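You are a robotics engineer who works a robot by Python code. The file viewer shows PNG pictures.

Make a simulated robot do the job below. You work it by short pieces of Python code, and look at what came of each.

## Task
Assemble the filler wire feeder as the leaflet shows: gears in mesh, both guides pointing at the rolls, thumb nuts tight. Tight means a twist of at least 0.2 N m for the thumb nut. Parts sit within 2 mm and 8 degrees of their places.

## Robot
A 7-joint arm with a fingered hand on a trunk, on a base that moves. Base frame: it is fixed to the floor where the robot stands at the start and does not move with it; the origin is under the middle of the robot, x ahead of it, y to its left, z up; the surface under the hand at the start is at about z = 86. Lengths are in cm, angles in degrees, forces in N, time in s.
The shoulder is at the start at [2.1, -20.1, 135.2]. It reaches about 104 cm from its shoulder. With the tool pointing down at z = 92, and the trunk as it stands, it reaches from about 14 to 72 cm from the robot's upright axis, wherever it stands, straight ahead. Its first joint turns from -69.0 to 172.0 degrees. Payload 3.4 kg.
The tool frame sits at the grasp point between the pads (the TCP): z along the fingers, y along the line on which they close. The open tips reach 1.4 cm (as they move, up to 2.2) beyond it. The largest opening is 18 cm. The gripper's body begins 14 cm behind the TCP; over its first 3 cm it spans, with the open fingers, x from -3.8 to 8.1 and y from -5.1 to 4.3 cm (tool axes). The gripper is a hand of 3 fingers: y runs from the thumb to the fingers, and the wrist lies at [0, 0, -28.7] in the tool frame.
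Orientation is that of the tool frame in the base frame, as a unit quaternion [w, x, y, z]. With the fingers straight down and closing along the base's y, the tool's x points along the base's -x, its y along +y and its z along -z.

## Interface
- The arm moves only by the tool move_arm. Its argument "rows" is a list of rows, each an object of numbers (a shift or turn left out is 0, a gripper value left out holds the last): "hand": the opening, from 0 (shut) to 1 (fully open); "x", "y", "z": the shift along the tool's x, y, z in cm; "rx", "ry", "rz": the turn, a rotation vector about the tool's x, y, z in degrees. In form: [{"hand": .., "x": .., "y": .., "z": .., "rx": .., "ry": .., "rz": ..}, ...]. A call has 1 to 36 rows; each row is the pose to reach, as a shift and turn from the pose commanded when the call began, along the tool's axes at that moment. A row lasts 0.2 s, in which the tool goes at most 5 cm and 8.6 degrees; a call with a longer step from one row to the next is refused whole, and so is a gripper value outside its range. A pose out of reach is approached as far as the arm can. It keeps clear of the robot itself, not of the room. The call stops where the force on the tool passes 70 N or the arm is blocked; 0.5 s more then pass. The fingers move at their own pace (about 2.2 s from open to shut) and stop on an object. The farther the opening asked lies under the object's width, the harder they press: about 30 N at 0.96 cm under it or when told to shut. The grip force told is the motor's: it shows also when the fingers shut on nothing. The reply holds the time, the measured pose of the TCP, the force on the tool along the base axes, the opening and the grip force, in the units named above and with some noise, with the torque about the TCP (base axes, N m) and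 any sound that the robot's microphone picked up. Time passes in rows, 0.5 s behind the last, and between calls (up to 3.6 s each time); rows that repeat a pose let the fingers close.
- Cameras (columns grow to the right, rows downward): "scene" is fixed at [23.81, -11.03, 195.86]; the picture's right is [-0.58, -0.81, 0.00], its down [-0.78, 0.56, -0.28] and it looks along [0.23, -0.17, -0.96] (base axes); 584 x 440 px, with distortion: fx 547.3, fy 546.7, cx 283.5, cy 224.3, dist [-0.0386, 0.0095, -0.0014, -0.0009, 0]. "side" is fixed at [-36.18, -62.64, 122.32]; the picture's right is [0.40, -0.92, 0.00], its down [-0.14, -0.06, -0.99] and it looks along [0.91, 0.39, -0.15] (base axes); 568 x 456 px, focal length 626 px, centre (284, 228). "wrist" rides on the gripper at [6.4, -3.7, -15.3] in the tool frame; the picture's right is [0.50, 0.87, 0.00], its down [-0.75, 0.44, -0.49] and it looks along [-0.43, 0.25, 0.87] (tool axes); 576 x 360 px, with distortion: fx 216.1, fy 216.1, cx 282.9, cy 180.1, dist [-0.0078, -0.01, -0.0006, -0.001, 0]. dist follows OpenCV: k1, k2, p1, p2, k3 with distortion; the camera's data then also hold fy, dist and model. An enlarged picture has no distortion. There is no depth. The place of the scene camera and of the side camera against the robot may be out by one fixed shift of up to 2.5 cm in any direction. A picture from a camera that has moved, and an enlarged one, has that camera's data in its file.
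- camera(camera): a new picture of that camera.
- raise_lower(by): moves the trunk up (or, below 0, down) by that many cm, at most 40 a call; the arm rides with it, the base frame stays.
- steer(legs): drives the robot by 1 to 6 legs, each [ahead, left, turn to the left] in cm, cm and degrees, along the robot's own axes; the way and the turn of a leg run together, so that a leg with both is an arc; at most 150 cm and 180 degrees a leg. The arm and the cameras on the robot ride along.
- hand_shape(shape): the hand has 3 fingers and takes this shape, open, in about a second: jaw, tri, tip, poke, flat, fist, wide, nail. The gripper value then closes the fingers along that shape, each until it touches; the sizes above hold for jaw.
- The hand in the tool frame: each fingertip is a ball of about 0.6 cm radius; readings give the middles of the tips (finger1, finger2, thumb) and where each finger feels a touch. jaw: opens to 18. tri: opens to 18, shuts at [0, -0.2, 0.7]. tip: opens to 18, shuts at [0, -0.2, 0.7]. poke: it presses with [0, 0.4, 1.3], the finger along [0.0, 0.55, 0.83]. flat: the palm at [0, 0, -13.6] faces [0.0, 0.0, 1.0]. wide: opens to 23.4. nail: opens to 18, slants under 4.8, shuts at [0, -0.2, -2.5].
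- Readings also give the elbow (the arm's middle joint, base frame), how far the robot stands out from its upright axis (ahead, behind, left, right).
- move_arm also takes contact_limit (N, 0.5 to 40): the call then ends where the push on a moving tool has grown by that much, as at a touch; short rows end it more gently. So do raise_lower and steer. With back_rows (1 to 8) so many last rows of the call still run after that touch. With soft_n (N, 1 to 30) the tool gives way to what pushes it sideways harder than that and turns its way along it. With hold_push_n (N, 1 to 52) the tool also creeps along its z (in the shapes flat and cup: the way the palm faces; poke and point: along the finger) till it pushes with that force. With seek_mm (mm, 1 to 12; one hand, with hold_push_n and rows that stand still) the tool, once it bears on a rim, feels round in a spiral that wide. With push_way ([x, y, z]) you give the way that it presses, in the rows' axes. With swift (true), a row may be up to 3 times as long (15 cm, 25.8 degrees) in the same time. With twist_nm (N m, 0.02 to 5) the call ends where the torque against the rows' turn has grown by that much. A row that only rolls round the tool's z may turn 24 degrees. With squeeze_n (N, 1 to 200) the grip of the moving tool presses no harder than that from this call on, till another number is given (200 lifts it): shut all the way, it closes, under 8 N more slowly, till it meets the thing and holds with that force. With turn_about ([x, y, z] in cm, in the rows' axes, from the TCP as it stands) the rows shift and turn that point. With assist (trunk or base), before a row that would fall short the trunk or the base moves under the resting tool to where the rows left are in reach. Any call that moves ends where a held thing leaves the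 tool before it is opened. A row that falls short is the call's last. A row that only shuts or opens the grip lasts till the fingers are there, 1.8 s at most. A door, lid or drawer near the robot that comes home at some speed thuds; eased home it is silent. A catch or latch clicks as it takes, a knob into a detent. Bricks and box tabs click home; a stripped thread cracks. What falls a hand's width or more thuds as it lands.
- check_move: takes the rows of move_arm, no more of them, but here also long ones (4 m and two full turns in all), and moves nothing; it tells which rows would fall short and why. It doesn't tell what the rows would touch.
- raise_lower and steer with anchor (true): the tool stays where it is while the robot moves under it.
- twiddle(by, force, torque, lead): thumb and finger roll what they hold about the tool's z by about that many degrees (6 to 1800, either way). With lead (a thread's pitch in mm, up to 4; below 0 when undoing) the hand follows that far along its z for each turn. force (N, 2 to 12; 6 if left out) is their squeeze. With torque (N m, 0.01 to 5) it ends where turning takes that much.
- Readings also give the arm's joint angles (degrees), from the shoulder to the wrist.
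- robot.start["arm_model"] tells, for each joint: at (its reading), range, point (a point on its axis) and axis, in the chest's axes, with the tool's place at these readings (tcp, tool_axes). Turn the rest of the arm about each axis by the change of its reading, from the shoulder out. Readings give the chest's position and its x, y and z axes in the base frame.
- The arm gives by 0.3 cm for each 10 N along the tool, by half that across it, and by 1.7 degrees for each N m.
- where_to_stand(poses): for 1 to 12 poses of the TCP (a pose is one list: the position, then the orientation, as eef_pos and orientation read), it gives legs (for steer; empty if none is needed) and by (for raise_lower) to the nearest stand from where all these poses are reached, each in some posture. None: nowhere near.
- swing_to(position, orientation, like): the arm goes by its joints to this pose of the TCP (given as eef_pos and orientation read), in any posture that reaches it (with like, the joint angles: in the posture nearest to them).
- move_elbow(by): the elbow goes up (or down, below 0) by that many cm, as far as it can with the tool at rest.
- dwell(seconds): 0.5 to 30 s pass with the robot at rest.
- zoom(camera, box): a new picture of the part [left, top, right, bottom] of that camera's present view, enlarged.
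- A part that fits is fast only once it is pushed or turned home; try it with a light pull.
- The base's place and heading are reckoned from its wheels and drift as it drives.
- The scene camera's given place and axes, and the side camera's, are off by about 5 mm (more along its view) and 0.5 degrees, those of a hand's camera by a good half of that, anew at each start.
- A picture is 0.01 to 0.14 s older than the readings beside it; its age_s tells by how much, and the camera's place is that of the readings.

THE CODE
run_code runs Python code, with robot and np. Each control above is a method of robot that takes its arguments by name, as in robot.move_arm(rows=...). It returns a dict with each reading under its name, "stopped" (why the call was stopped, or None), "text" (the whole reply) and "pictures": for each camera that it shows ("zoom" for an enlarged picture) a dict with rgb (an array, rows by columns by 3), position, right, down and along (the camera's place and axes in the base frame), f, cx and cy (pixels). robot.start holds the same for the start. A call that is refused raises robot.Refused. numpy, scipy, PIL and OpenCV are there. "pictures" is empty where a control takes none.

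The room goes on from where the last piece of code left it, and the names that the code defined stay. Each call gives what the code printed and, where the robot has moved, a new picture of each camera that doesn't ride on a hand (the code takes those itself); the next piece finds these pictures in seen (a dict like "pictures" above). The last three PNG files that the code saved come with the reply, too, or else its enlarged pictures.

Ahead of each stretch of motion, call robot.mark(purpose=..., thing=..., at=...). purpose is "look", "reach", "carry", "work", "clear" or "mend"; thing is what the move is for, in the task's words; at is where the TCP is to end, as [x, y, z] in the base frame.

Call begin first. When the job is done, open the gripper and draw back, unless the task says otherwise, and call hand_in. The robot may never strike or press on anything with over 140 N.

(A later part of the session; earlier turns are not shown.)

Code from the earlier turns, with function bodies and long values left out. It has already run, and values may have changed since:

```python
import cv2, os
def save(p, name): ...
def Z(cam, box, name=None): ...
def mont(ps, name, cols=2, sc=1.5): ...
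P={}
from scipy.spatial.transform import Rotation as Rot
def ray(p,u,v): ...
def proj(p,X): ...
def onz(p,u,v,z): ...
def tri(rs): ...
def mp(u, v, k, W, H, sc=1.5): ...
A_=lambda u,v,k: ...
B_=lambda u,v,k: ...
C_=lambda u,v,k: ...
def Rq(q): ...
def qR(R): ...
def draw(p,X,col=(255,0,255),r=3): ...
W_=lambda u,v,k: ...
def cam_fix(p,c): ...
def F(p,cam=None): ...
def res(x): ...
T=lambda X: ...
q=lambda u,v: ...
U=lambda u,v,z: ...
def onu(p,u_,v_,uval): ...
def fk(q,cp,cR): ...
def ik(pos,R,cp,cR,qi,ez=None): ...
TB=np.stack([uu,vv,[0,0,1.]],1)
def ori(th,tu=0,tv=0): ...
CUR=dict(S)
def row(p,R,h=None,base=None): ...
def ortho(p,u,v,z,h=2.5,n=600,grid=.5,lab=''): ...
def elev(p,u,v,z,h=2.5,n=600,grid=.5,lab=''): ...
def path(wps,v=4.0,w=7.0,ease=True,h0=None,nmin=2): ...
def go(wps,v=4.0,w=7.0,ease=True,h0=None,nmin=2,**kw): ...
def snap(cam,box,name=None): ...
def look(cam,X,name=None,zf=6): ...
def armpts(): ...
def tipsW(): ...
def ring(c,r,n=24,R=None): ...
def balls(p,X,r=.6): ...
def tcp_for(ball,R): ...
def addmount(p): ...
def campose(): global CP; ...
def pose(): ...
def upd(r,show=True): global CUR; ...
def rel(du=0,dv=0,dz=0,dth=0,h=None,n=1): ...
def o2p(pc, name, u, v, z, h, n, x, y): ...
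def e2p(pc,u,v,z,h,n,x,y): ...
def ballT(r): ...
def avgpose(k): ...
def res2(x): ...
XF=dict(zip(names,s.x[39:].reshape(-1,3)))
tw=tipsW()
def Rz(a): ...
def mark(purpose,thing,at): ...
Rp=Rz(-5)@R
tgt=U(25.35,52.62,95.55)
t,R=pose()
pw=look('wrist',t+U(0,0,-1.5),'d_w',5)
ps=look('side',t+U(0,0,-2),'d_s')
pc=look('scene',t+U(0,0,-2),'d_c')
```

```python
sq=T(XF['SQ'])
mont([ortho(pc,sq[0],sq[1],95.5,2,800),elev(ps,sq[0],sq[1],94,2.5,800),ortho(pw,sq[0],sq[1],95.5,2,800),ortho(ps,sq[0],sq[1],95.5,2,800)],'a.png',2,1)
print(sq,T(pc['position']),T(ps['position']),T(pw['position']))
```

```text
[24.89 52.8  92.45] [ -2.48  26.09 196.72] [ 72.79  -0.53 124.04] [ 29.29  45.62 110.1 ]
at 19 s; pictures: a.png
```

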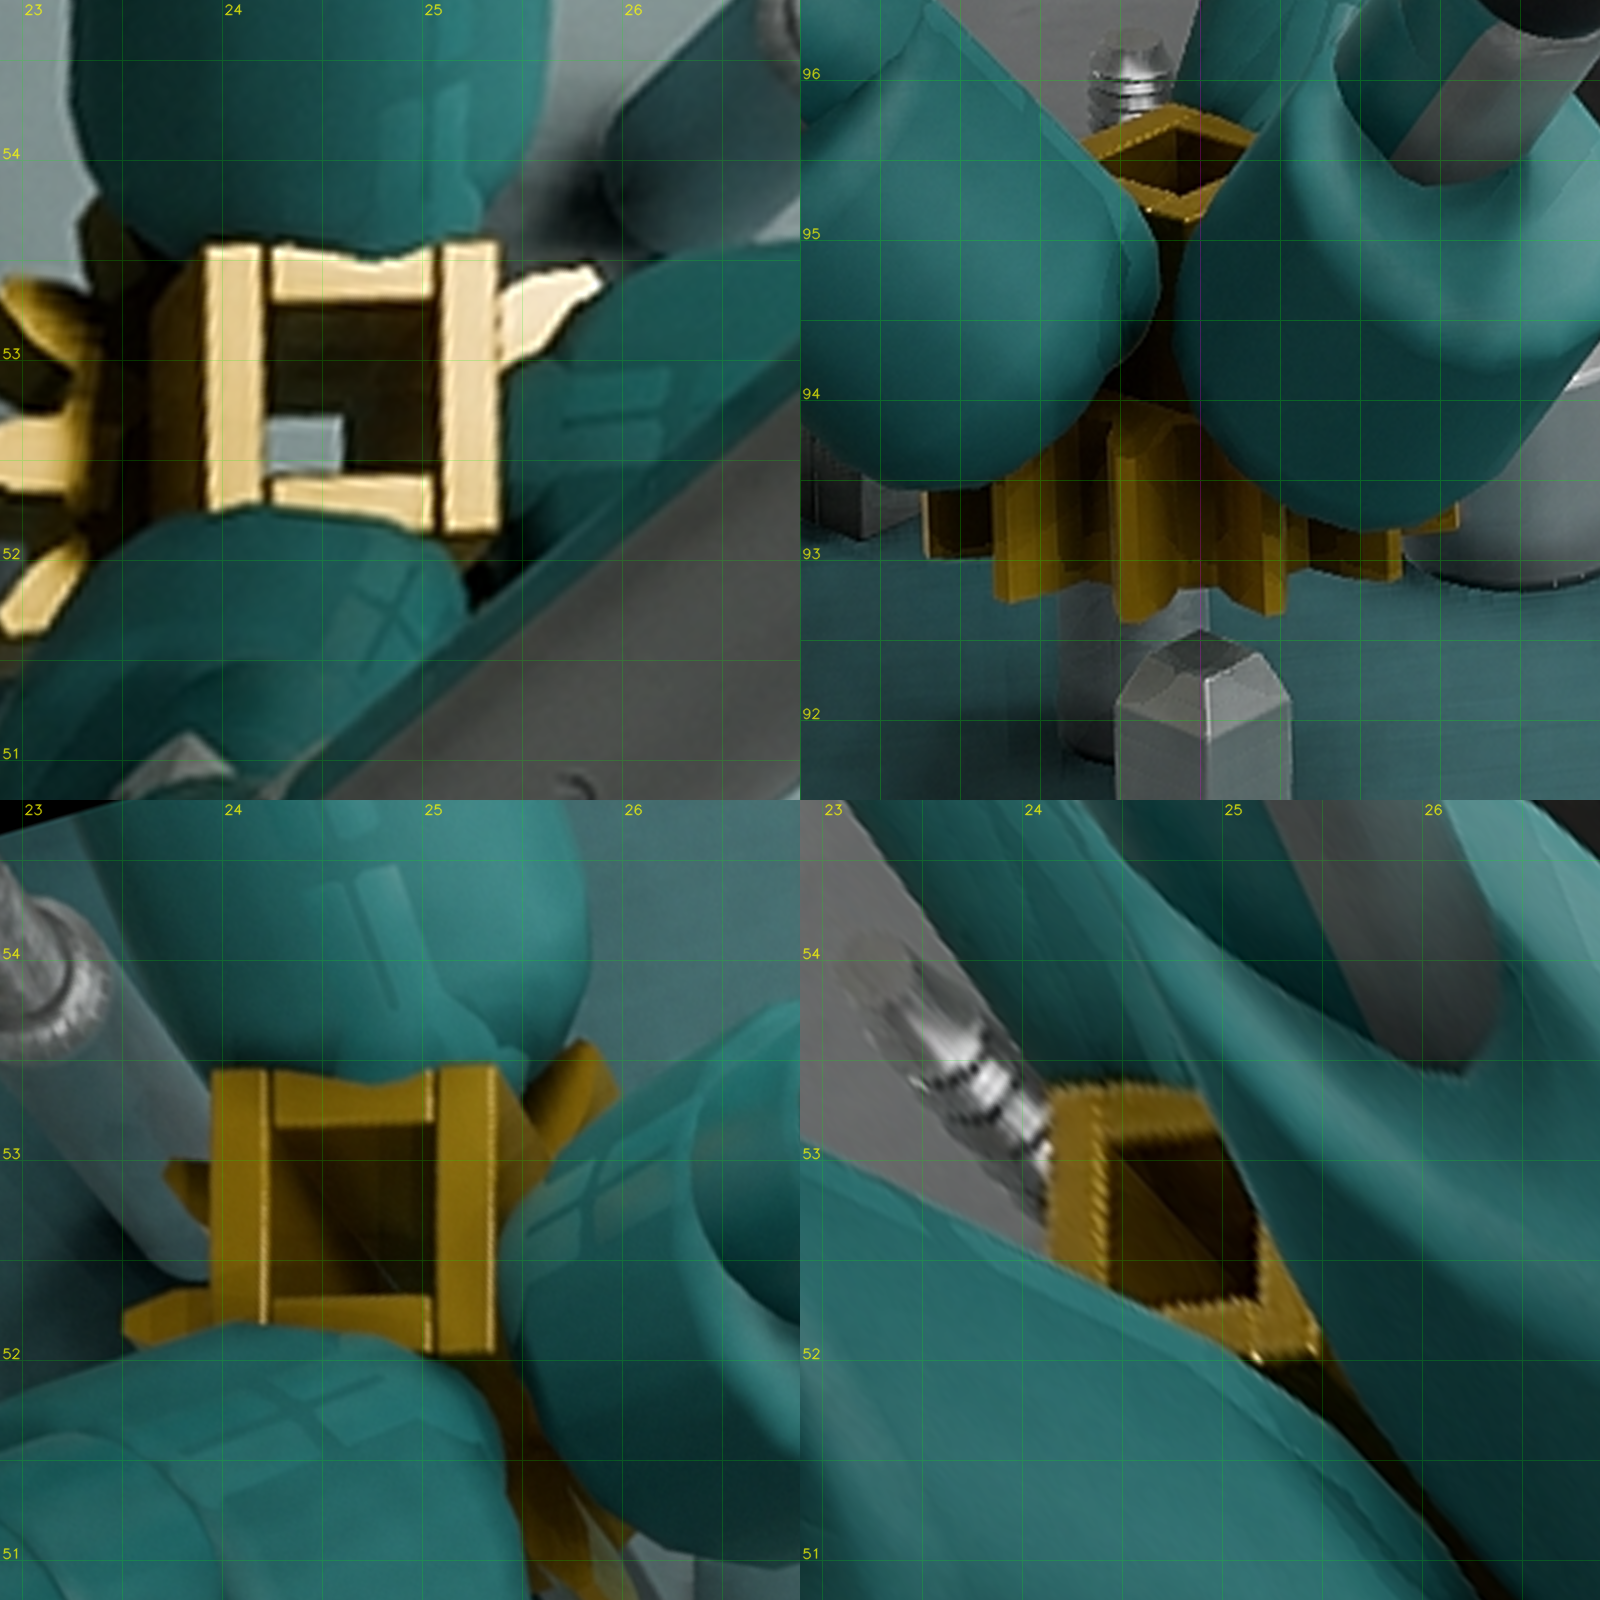

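```python
def adj(c=None,d=(0,0,0),lu=0,lv=0,th=0):
    """pose after leaning (top toward +u,+v) and turning about the point c (table coords), then shifting by d"""
    t,R=pose();Rd=TB@Rot.from_rotvec(np.radians([-lv,lu,th])).as_matrix()@TB.T
    c=t if c is None else U(*c)
    return c+Rd@(t-c)+U(*d),Rd@R
DECK=90.17
t1,R1=adj((24.78,52.885,93.2),(.11,-.085,-.45),lu=2.7,th=-.5)
mark('carry','pinion',t1+U(0,0,-2.7))
go([(t1,R1),(t1+U(0,0,-2.75),R1)],v=.45,w=2,contact_limit=4)
t,R=pose()
pw=look('wrist',t+U(0,0,-1),'d_w',5);ps=look('side',t+U(0,0,-1),'d_s');pc=look('scene',t+U(0,0,-2),'d_c')
mont([elev(ps,sq[0],sq[1],92,2.5,800),ortho(pc,sq[0],sq[1],92.4,2.5,800)],'a.png',2,1)
```

```text
t 21.9 stop stopped in row 10: the force on the tool changed by as much as was asked; the commanded pose now lies on the row's line, as far along as the tool got | uvz [25.52 52.5  92.27] th -10.5 lean 8.6 -1.0 | F [-0.9   2.14 -1.2 ] M [ 0.01 -0.01  0.01] open 1.43 ff 6.6
    fingertips: [[1.03, 0.26, 0.6], [-1.3, 0.62, 0.74], [0.06, -0.67, 0.48]] | touch: [[0.63, 0.39, 0.56], [-0.93, 0.48, 0.7], [0.12, -0.15, 0.64]] | joint angles: [30.1, 104.8, -63.7, 129.2, 82.6, -48.6, -20.5] | joints allow a turn about the tool's z of: [190.0, -150.0] | stopped in row 10: the force on the tool changed by as much as was asked; the commanded pose now lies on the row's line, as far along as the tool got
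at 22 s; pictures: scene, side, a.png
```

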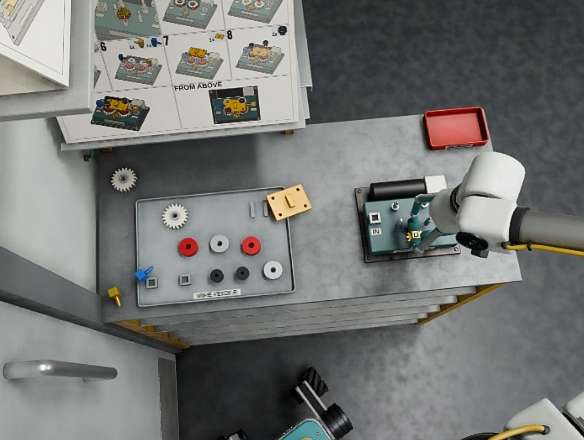

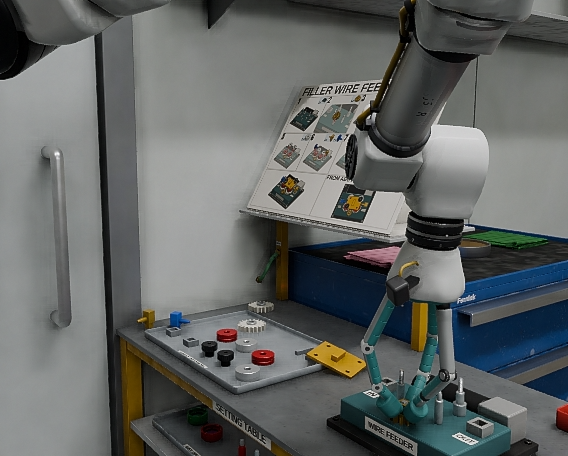

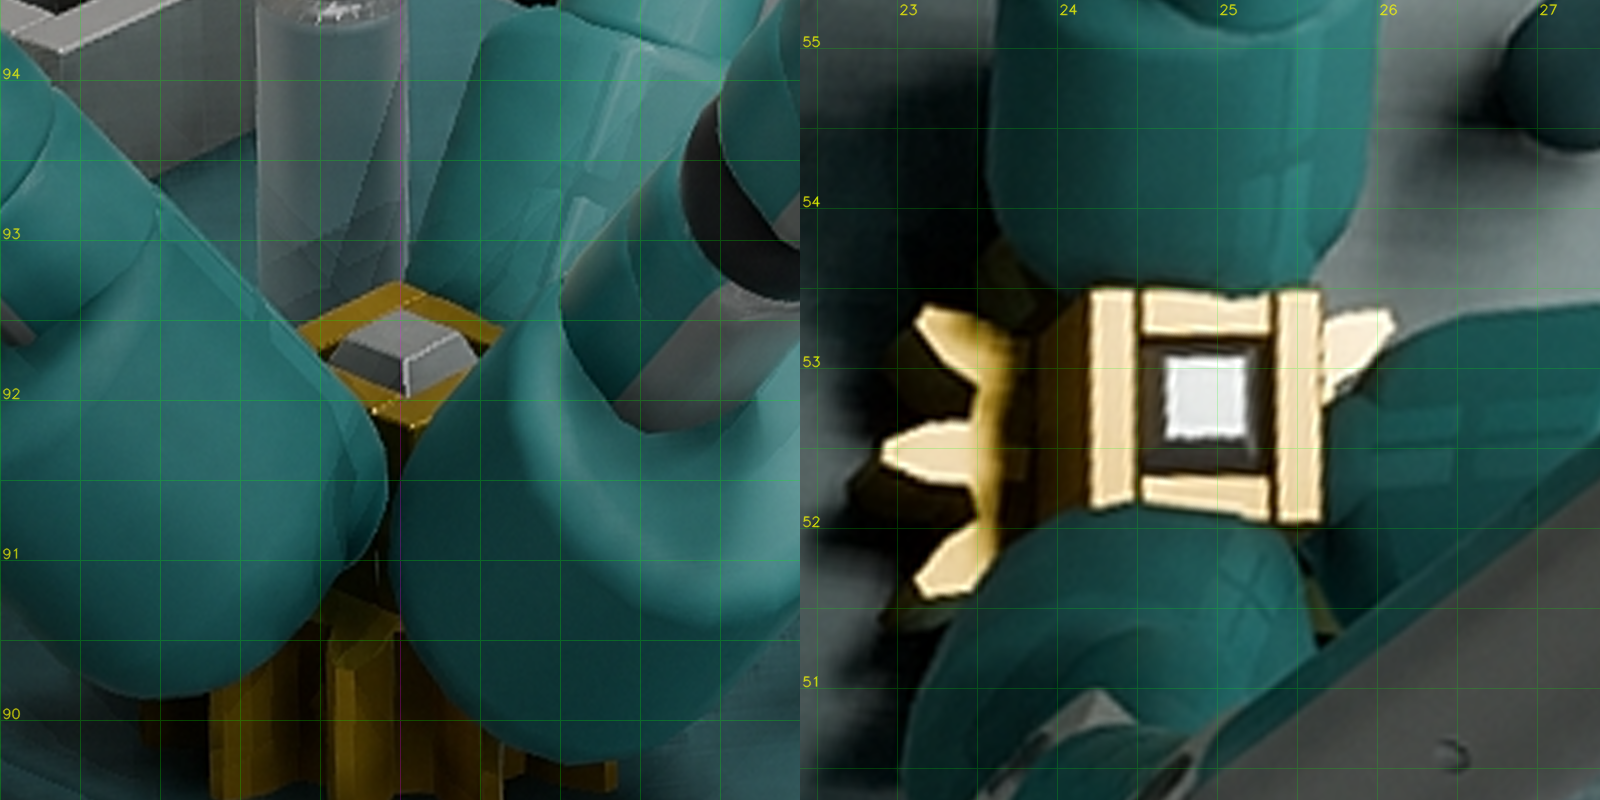

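```python
def phase(p,u,v,z,n=20,r0=2.42,r1=2.62):
    a=np.radians(np.arange(0,360,.5));im=cv2.cvtColor(np.asarray(p['rgb']).astype(np.uint8),cv2.COLOR_RGB2GRAY).astype(np.float32);prof=0
    for r in np.linspace(r0,r1,5):
        X=np.array([U(u+r*np.cos(x),v+r*np.sin(x),z) for x in a]);m=proj(p,X).astype(np.float32)
        prof=prof+cv2.remap(im,m[:,0:1].copy(),m[:,1:2].copy(),cv2.INTER_LINEAR)[:,0]/5
    w=np.clip(prof-np.percentile(prof,65),0,None);c=(w*np.exp(1j*n*a)).sum()/w.sum()
    return np.degrees(np.angle(c))/n%(360/n),abs(c)
gB=T(XF['gearB']);gA=T(XF['gearA'])
print(phase(F(P['l1']),gB[0],gB[1],gB[2]-.4),phase(F(P['l1']),gA[0],gA[1],gA[2]-.4))
phB=phase(F(P['l1']),gB[0],gB[1],gB[2]-.4)[0]
# at the post the hand should stand at th=12 with a tooth at 14.6 (mod 18)
thB=12+((phB-14.6+9)%18-9);print(thB)
t,R=pose();mark('clear','pinion',t+U(0,0,5))
upd(robot.move_arm(rows=[{'hand':.135}]))
Rb=ori(thB);tgt=U(gB[0],gB[1],90.2)
mark('reach','white gear',U(gB[0],gB[1],87.9))
go([(t+U(0,0,2),R,.135),(t+U(-1.5,0,6.2),R,.14),(U(8,55.5,100),ori(0,4),.25),(U(gB[0]+2.5,gB[1]-.5,94.5),Rb,.37),(tgt,Rb,.37)],v=3.8)
armpts();tw=tipsW()
pw=look('wrist',XF['gearB'],'e_w',3);ps=look('side',XF['gearB']+[0,0,1],'e_s');pc=look('scene',XF['SQ'],'e_c')
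mont([ortho(pw,gB[0],gB[1],gB[2]-.4,4.5,800),elev(balls(ps,tw),gB[0],gB[1],89,5,800),ortho(pc,sq[0],sq[1],DECK+1,2.5,800),elev(look('side',XF['SQ'],'e_s2'),sq[0],sq[1],91.5,2.5,800)],'a.png',2,1)
```

```text
(np.float64(9.104350392534636), np.float64(0.8494203417489472)) (np.float64(4.291122083410999), np.float64(0.8495840872463843))
6.504350392534636
t 23.3 stop None | uvz [25.61 52.43 92.42] th -10.5 lean 8.6 -1.0 | F [ 0.49 -0.64  0.6 ] M [ 0.03  0.02 -0.02] open 2.35 ff 0.1
    mean force: [0.72, 0.01, 0.27] | fingertips: [[1.48, 0.8, 0.72], [-1.56, 0.87, 0.71], [0.05, -1.85, 0.71]] | touch: [-, [-1.79, 0.71, 1.54], -] | joint angles: [30.0, 104.8, -63.7, 129.2, 82.6, -48.6, -20.5] | joints allow a turn about the tool's z of: [190.0, -150.0]
t 27.4 stop None | uvz [-23.51  63.21  90.27] th 6.4 lean 0.3 0.1 | F [-0.14 -0.55 -0.1 ] M [ 0.01 -0.01 -0.02] open 6.53 ff 0.0
    fingertips: [[3.38, 1.94, 0.85], [-3.42, 2.04, 0.86], [0.0, -3.89, 0.72]] | joint angles: [61.8, 21.3, -66.7, 75.9, 61.4, -94.0, -18.1] | joints allow a turn about the tool's z of: [240.0, -160.0]
elbow [  8.93  46.23 118.38] wrist [-23.93  62.75 119.38] cap [-25.77  53.94 119.36] chest [0.56, -0.45, 134.8]
at 27 s; pictures: scene, side, a.png
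```

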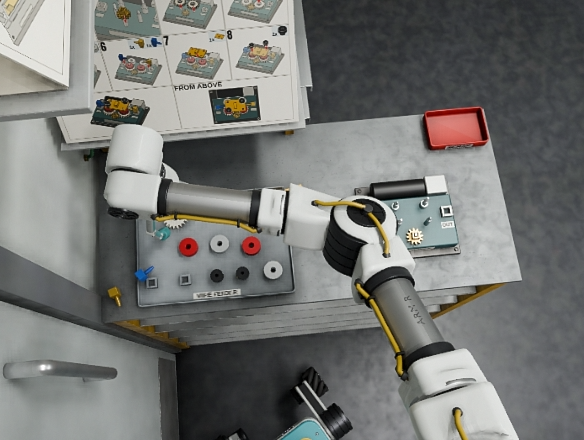

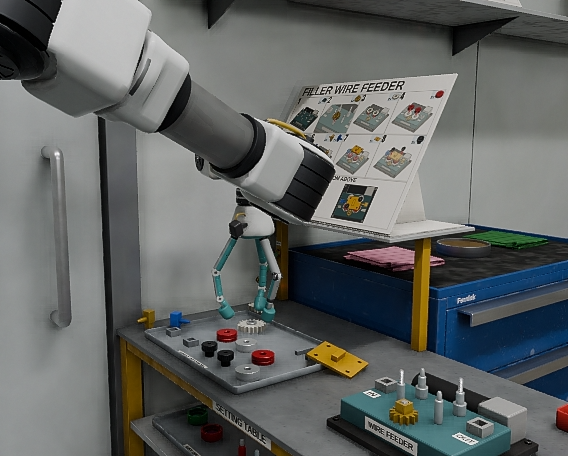

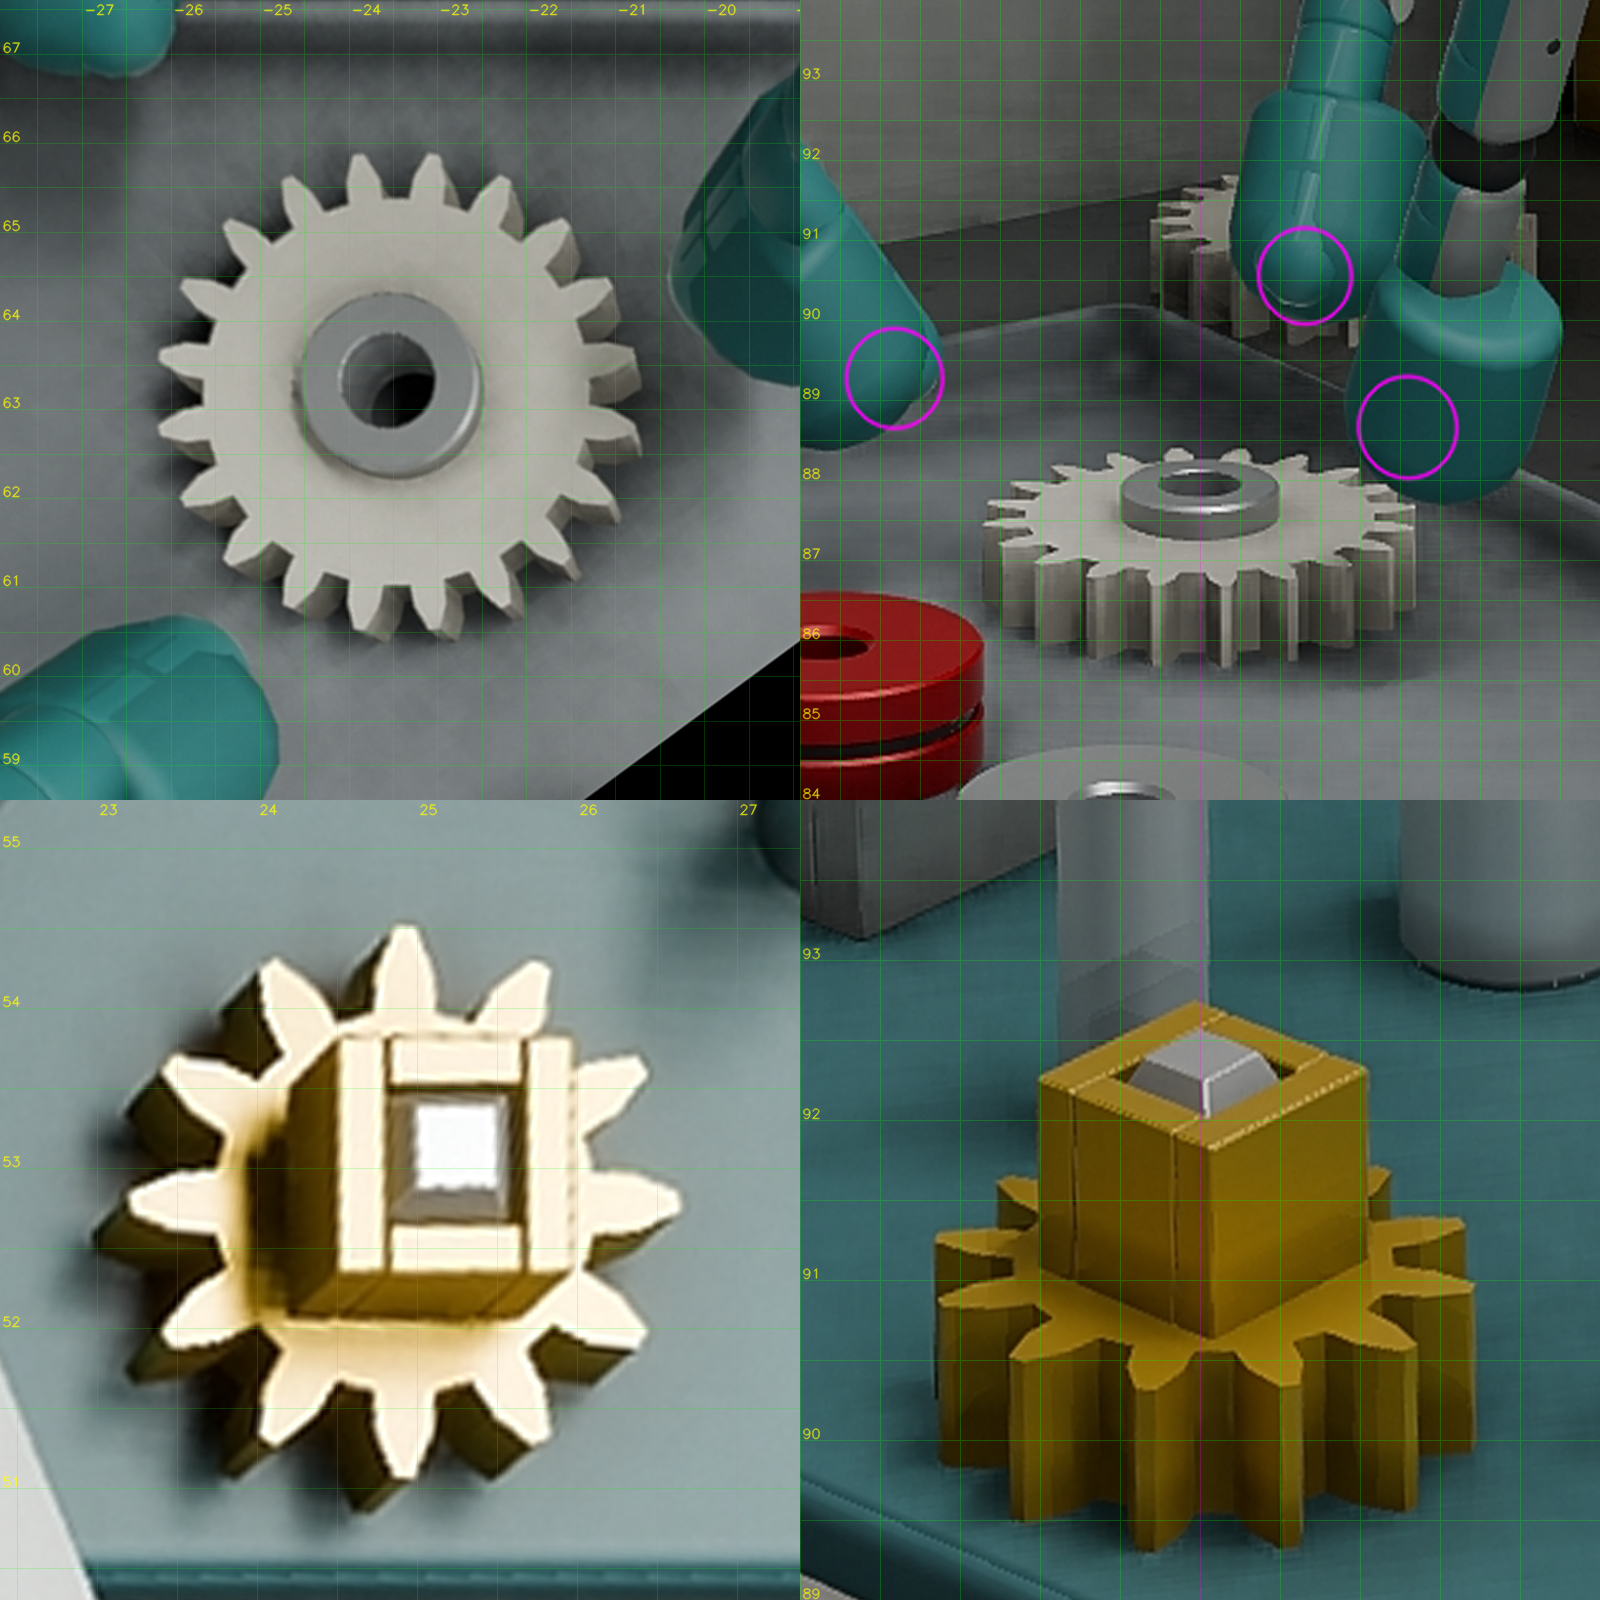

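```python
def grab(tgt,R,sq=8,cl=2.0,back=.08,v=.7,h=None):
    rows=path([(tgt,R,h)],v=v,w=4)
    t,Rc=pose();up=Rc.T@np.array([0,0,back]);l=dict(rows[-1])
    for k,x in zip('xyz',up): l[k]=round(l[k]+float(x),3)
    rows+=[l,dict(l,hand=0.0),dict(l,hand=0.0)]
    return upd(robot.move_arm(rows=rows,contact_limit=cl,back_rows=3,squeeze_n=sq))
t,R=pose()
grab(U(-23.47,63.17,87.75),ori(thB))
tw=tipsW();print([T(x) for x in tw],T(np.array(CUR['eef_pos'])))
pw=look('wrist',XF['gearB'],'e_w',3);ps=look('side',XF['gearB']+[0,0,1],'e_s')
mont([ortho(pw,gB[0],gB[1],gB[2]-.4,4.5,800),elev(balls(ps,tw),gB[0],gB[1],88,4,800)],'a.png',2,1)
```

```text
t 30.9 stop None | uvz [-23.49  62.98  87.86] th 6.8 lean -0.2 0.2 | F [-0.27  0.07  0.6 ] M [0.03 0.06 0.  ] open 4.79 ff 8.2
    fingertips: [[2.33, 1.34, 0.68], [-2.86, 1.69, 0.64], [0.01, -2.79, 0.61]] | touch: [[2.17, 1.19, 0.76], [-2.69, 1.48, 0.81], [0.0, -2.55, 0.63]] | joint angles: [61.0, 20.6, -68.8, 73.4, 61.1, -91.3, -19.3] | joints allow a turn about the tool's z of: [240.0, -150.0] | a touch in row 7; it went on from row 8
[array([-24.54,  60.51,  87.19]), array([-25.5 ,  65.62,  87.21]), array([-20.71,  63.3 ,  87.26])] [-23.55  62.96  87.87]
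at 31 s; pictures: scene, side, a.png
```

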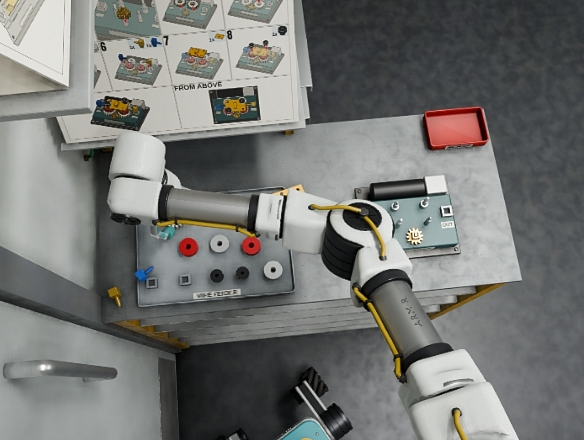

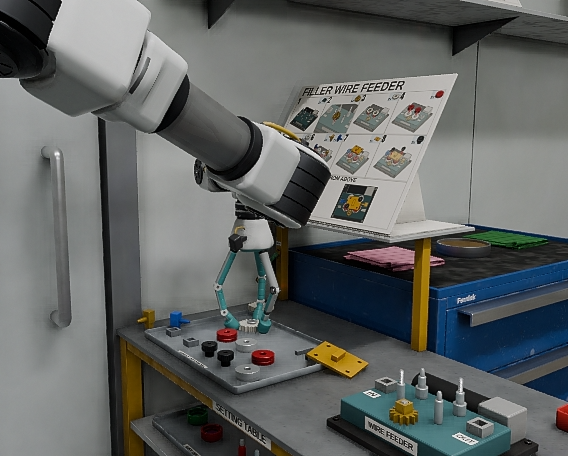

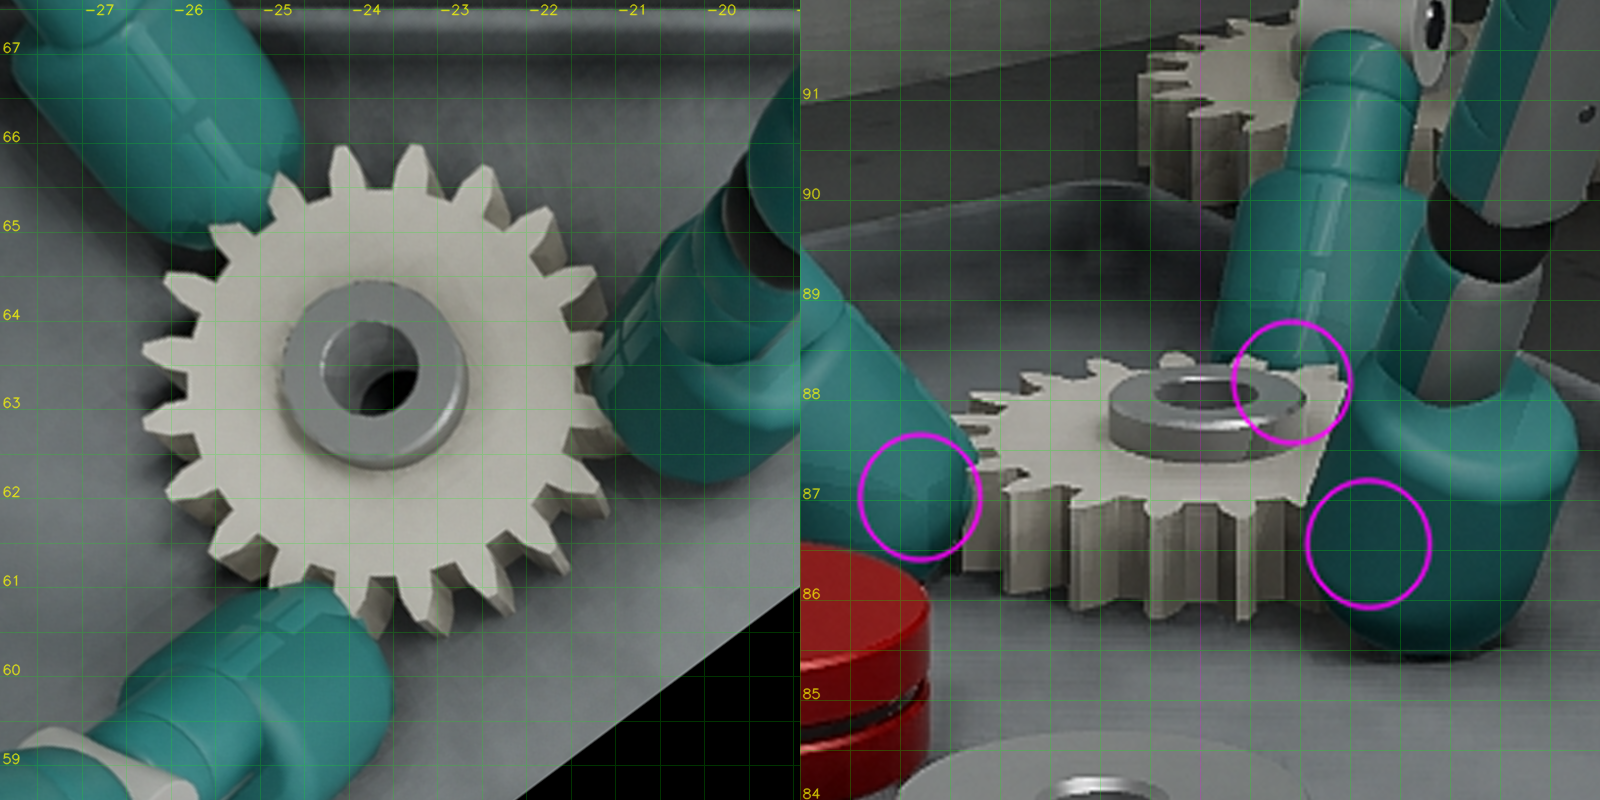

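```python
ph=phase(pw,-23.68,63.28,87.6);print(ph)
t,R=pose();dth=(14.6-ph[0]);Rp=Rz(dth)@R
off=Rz(dth)@(U(-23.66,63.25,0)-t*[1,1,0]);FL=T(XF['FL']);FR=T(XF['FR']);BL=T(XF['BL']);BR=T(XF['BR'])
tgt=U(FL[0],FL[1],96.6)-off
mark('carry','white gear',tgt)
go([(t+U(0,0,1.5),R),(t+U(2,-.6,6.5),R),(U(0,58,99.5),Rz(dth/2)@R),(tgt+U(-2.5,0,2),Rp),(tgt,Rp)],v=3.5)
t,R=pose()
pw=look('wrist',t+U(0,0,-1.5),'e_w',3);ps=look('side',t+U(0,0,-2.5),'e_s');pc=look('scene',t+U(0,0,-2),'e_c')
mont([ortho(pc,FL[0],FL[1],96.3,3.5,800),elev(ps,FL[0],FL[1],94.5,3.5,800),ortho(pw,FL[0],FL[1],96.3,3.5,800),pw],'a.png',2,1)
```

```text
(np.float64(9.813070040437157), np.float64(0.7571807324459567))
t 35.0 stop None | uvz [22.4  54.95 96.42] th 11.3 lean -0.0 0.0 | F [ 0.28  0.51 -0.9 ] M [-0.02 -0.03  0.  ] open 4.72 ff 7.7
    fingertips: [[2.29, 1.41, 0.69], [-2.76, 1.71, 0.63], [-0.11, -2.75, 0.63]] | touch: [[2.09, 1.29, 0.67], [-2.57, 1.59, 0.67], [-0.04, -2.51, 0.62]] | joint angles: [36.2, 94.8, -55.2, 129.0, 80.6, -73.0, -34.1] | joints allow a turn about the tool's z of: [200.0, -130.0]
at 35 s; pictures: scene, side, a.png
```

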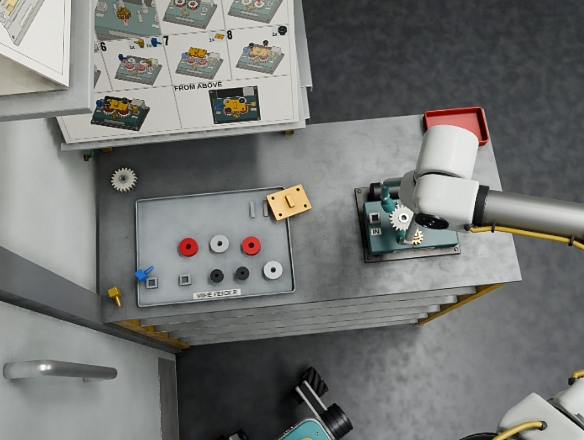

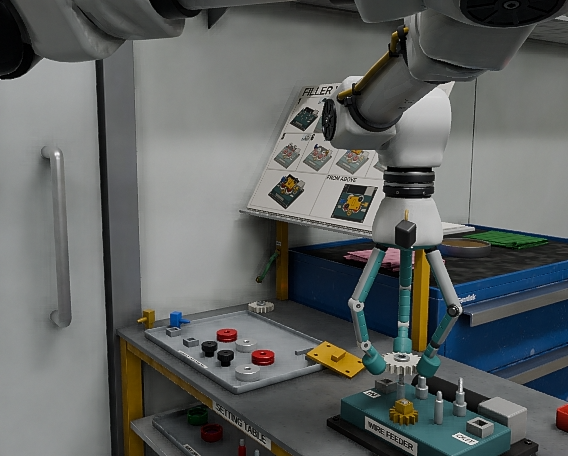

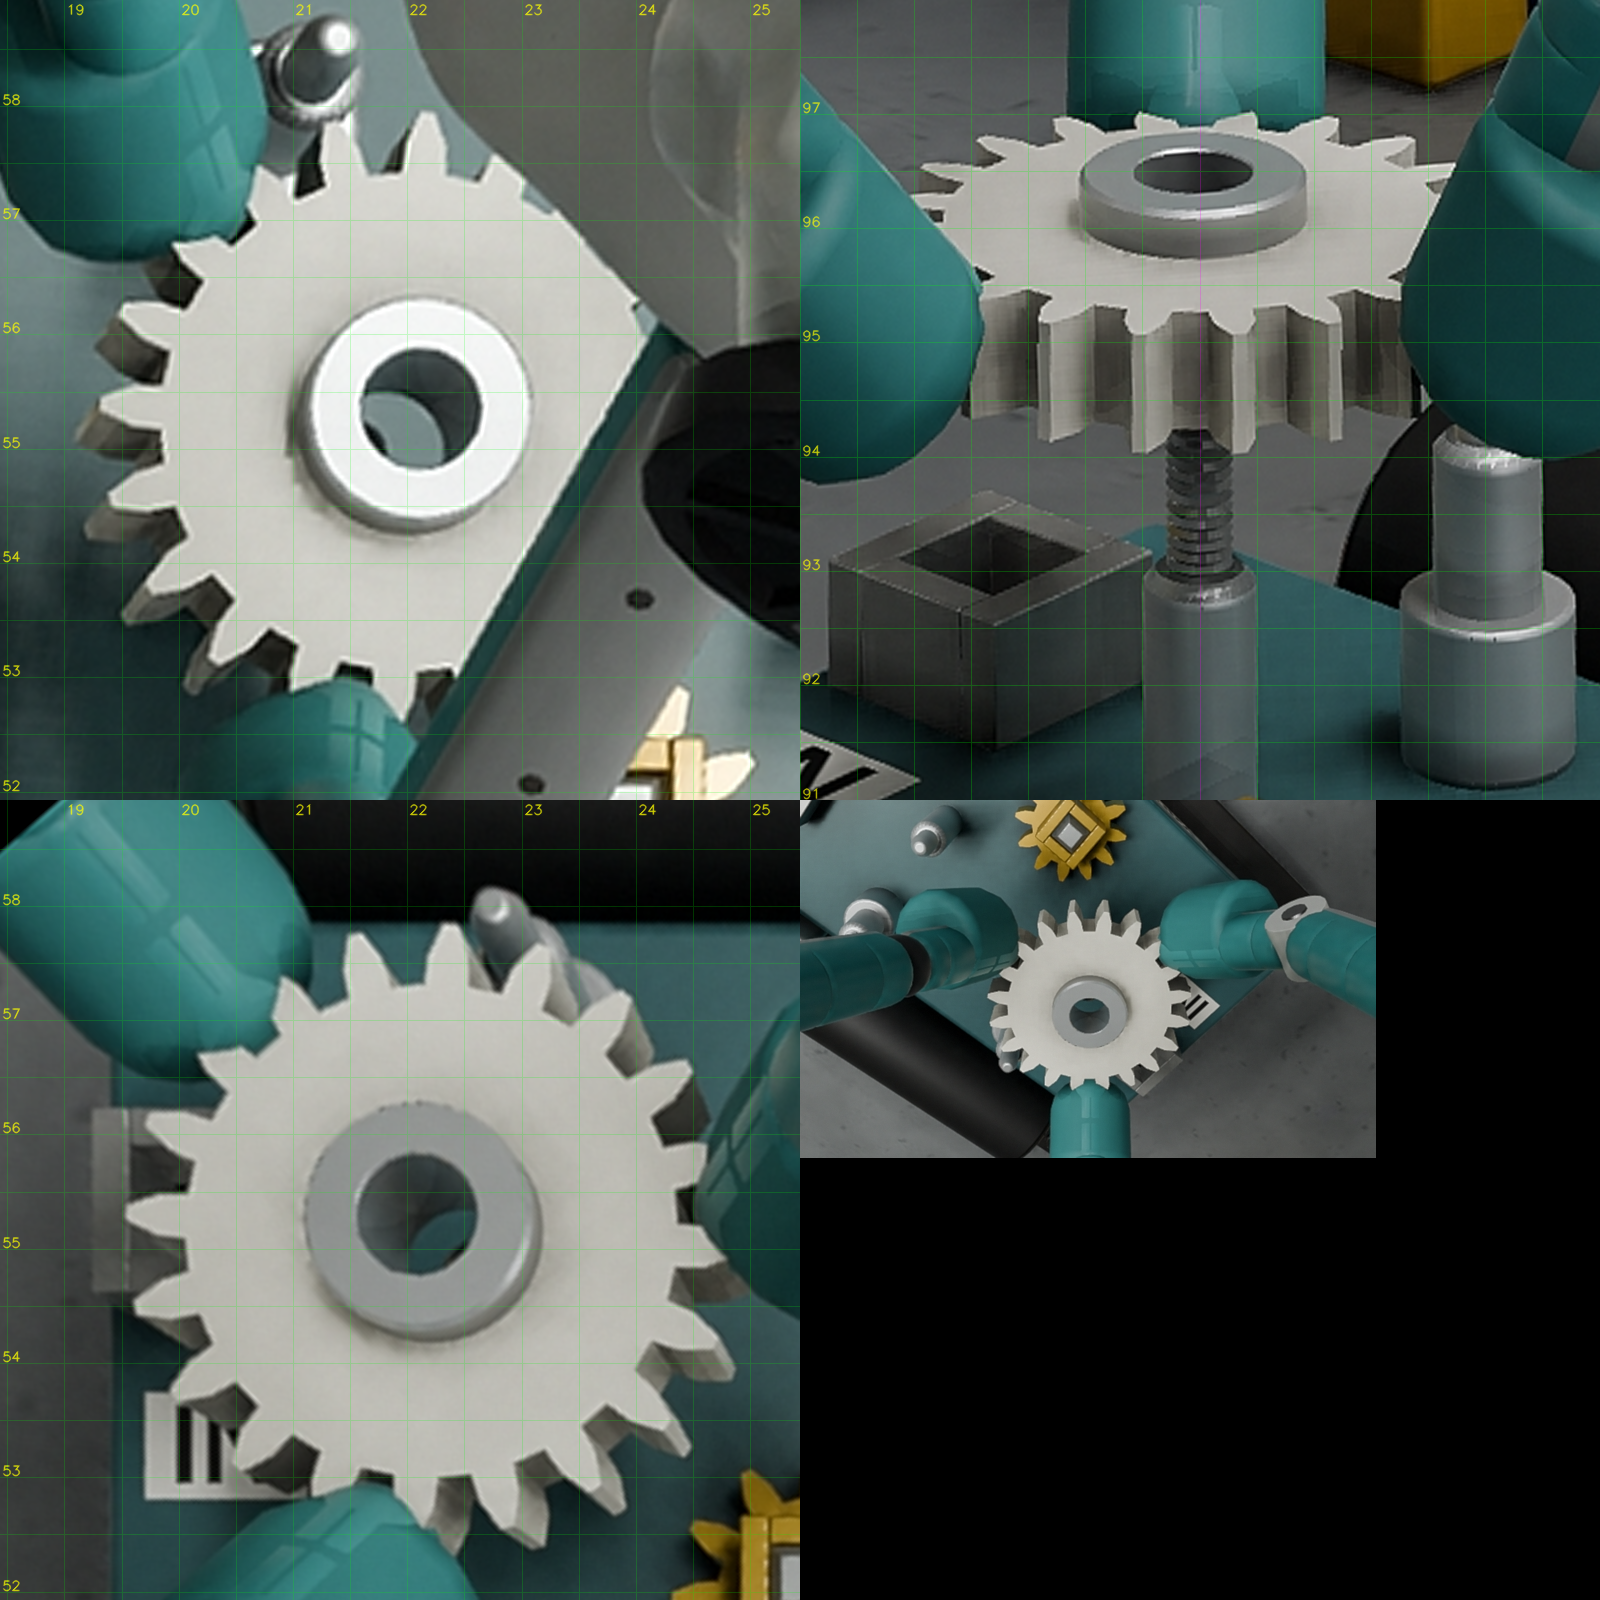

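```python
def oray(p,c,z,h,x,y,n=800): return ray(p,*o2p(p,'',c[0],c[1],z,h,n,x%n,y%n))
def eray(p,c,z,h,x,y,n=800): return ray(p,*e2p(p,c[0],c[1],z,h,n,x%n,y%n))
X,e=tri([oray(pc,FL,96.3,3.5,421,409),eray(ps,FL,94.5,3.5,1193,171)]);g=T(X);print(g,e,FL)
o,d=oray(pw,FL,96.3,3.5,417,1214);gw=T(o+d*(g[2]-o[2])/d[2]);print('wrist',gw)
p1=phase(pc,g[0],g[1],g[2]-.4);p2=phase(pw,gw[0],gw[1],g[2]-.4);print(p1,p2)
dth=14.6-(p1[0]+p2[0])/2;print(dth)
t1,R1=adj(g,(FL[0]-g[0],FL[1]-g[1],-.5),th=dth)
dz=(DECK+1.4-.15)-(g[2]-.5)
mark('carry','white gear',t1+U(0,0,dz))
go([(t1,R1),(t1+U(0,0,dz),R1)],v=.5,w=2,contact_limit=3)
t,R=pose()
ps=look('side',t+U(0,0,-1),'e_s');pc=look('scene',t+U(0,0,-1),'e_c');pw=look('wrist',t+U(1,-1,-1),'e_w',3)
mont([ortho(pw,23,54.5,DECK+1,4,800),elev(ps,FL[0],FL[1],92,3.5,800)],'a.png',2,1)
```

```text
[22.04 55.25 96.58] [0.02, 0.02] [21.93 55.43 94.74]
wrist [22.18 55.2  96.58]
(np.float64(14.125087845891848), np.float64(0.6042359630378246)) (np.float64(14.576757686520274), np.float64(0.8035603043848454))
0.24907723379393865
t 37.1 stop stopped in row 8: the force on the tool changed by as much as was asked; the commanded pose now lies on the row's line, as far along as the tool got | uvz [22.05 55.17 94.27] th 11.8 lean 0.1 0.1 | F [ 0.34 -0.38 -1.7 ] M [ 0.03 -0.04  0.02] open 4.72 ff 7.9
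    fingertips: [[2.46, 1.39, 0.69], [-2.76, 1.71, 0.63], [-0.11, -2.75, 0.63]] | touch: [[2.05, 1.31, 0.67], [-2.57, 1.63, 0.75], [0.0, -2.47, 0.52]] | joint angles: [34.6, 92.6, -56.2, 127.3, 78.0, -71.6, -34.3] | joints allow a turn about the tool's z of: [200.0, -130.0] | stopped in row 8: the force on the tool changed by as much as was asked; the commanded pose now lies on the row's line, as far along as the tool got
at 37 s; pictures: scene, side, a.png
```

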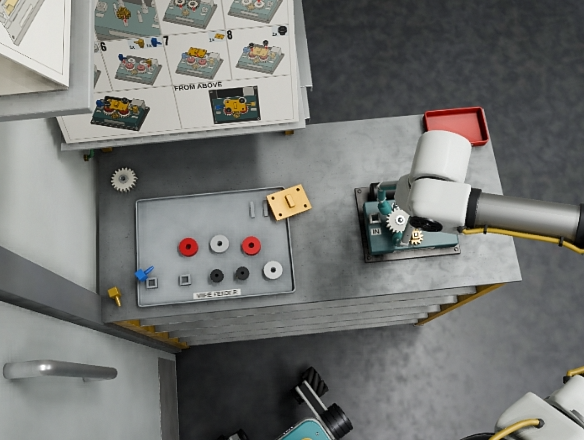

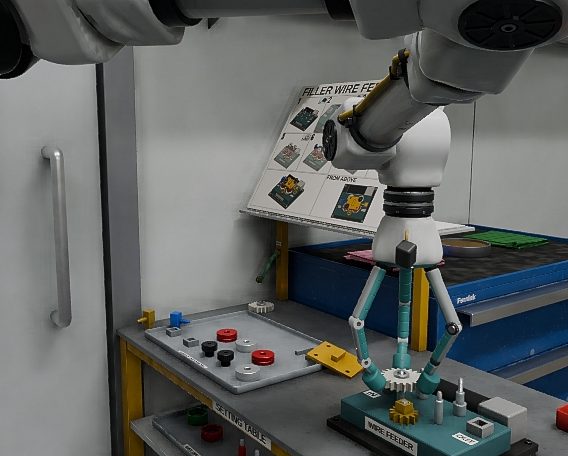

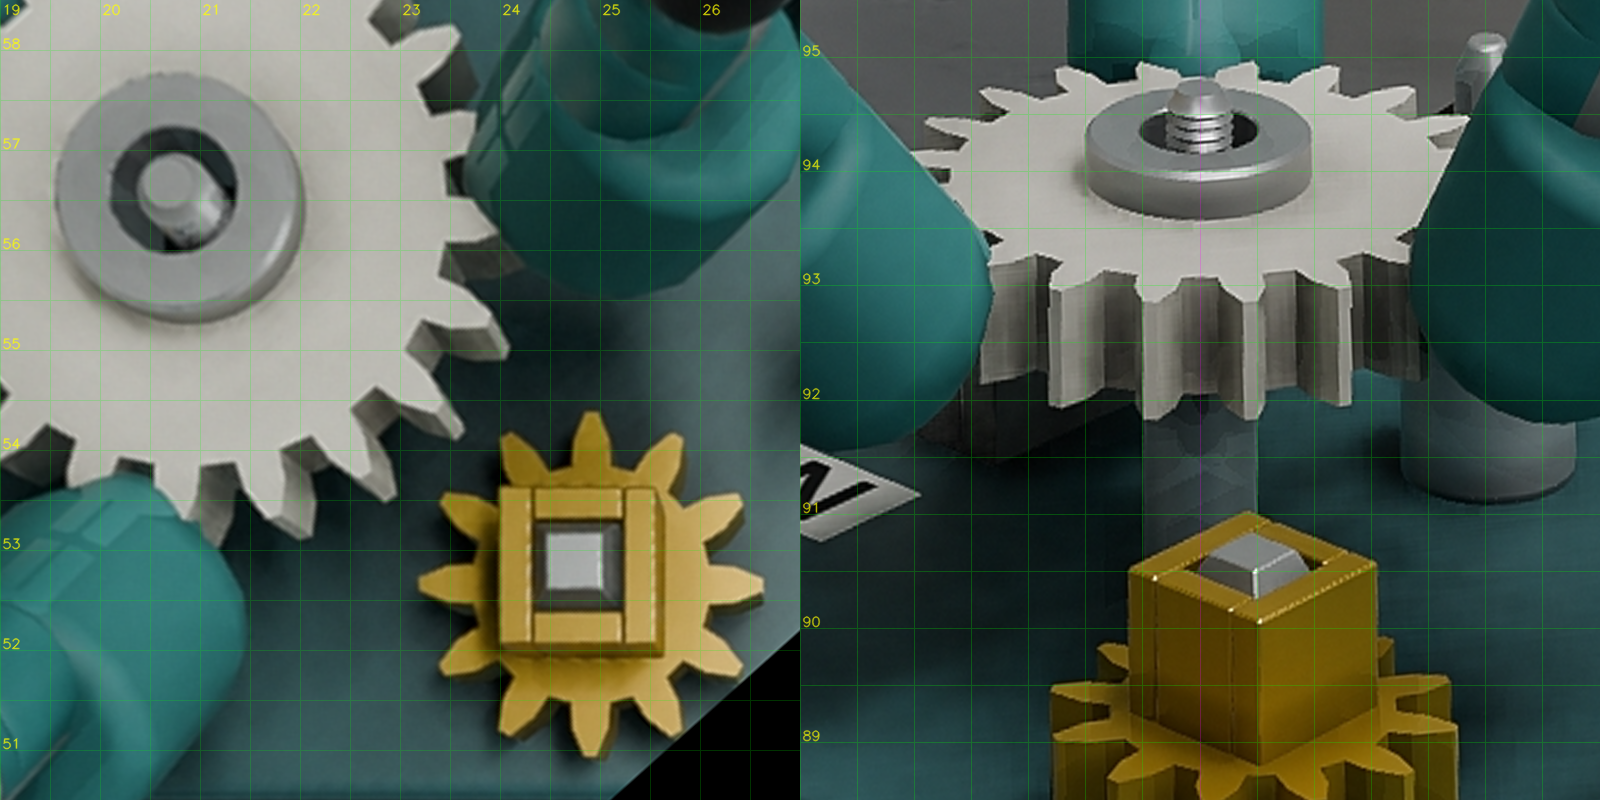

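```python
mont([ortho(pc,FL[0],FL[1],94.3,1.25,800),ortho(pw,FL[0],FL[1],94.3,1.25,800),ortho(F(P['base_sc2']),FL[0],FL[1],94.74,1.25,800),elev(ps,FL[0],FL[1],94.3,1.25,800)],'a.png',2,1)
```

```text
at 37 s; pictures: a.png
```

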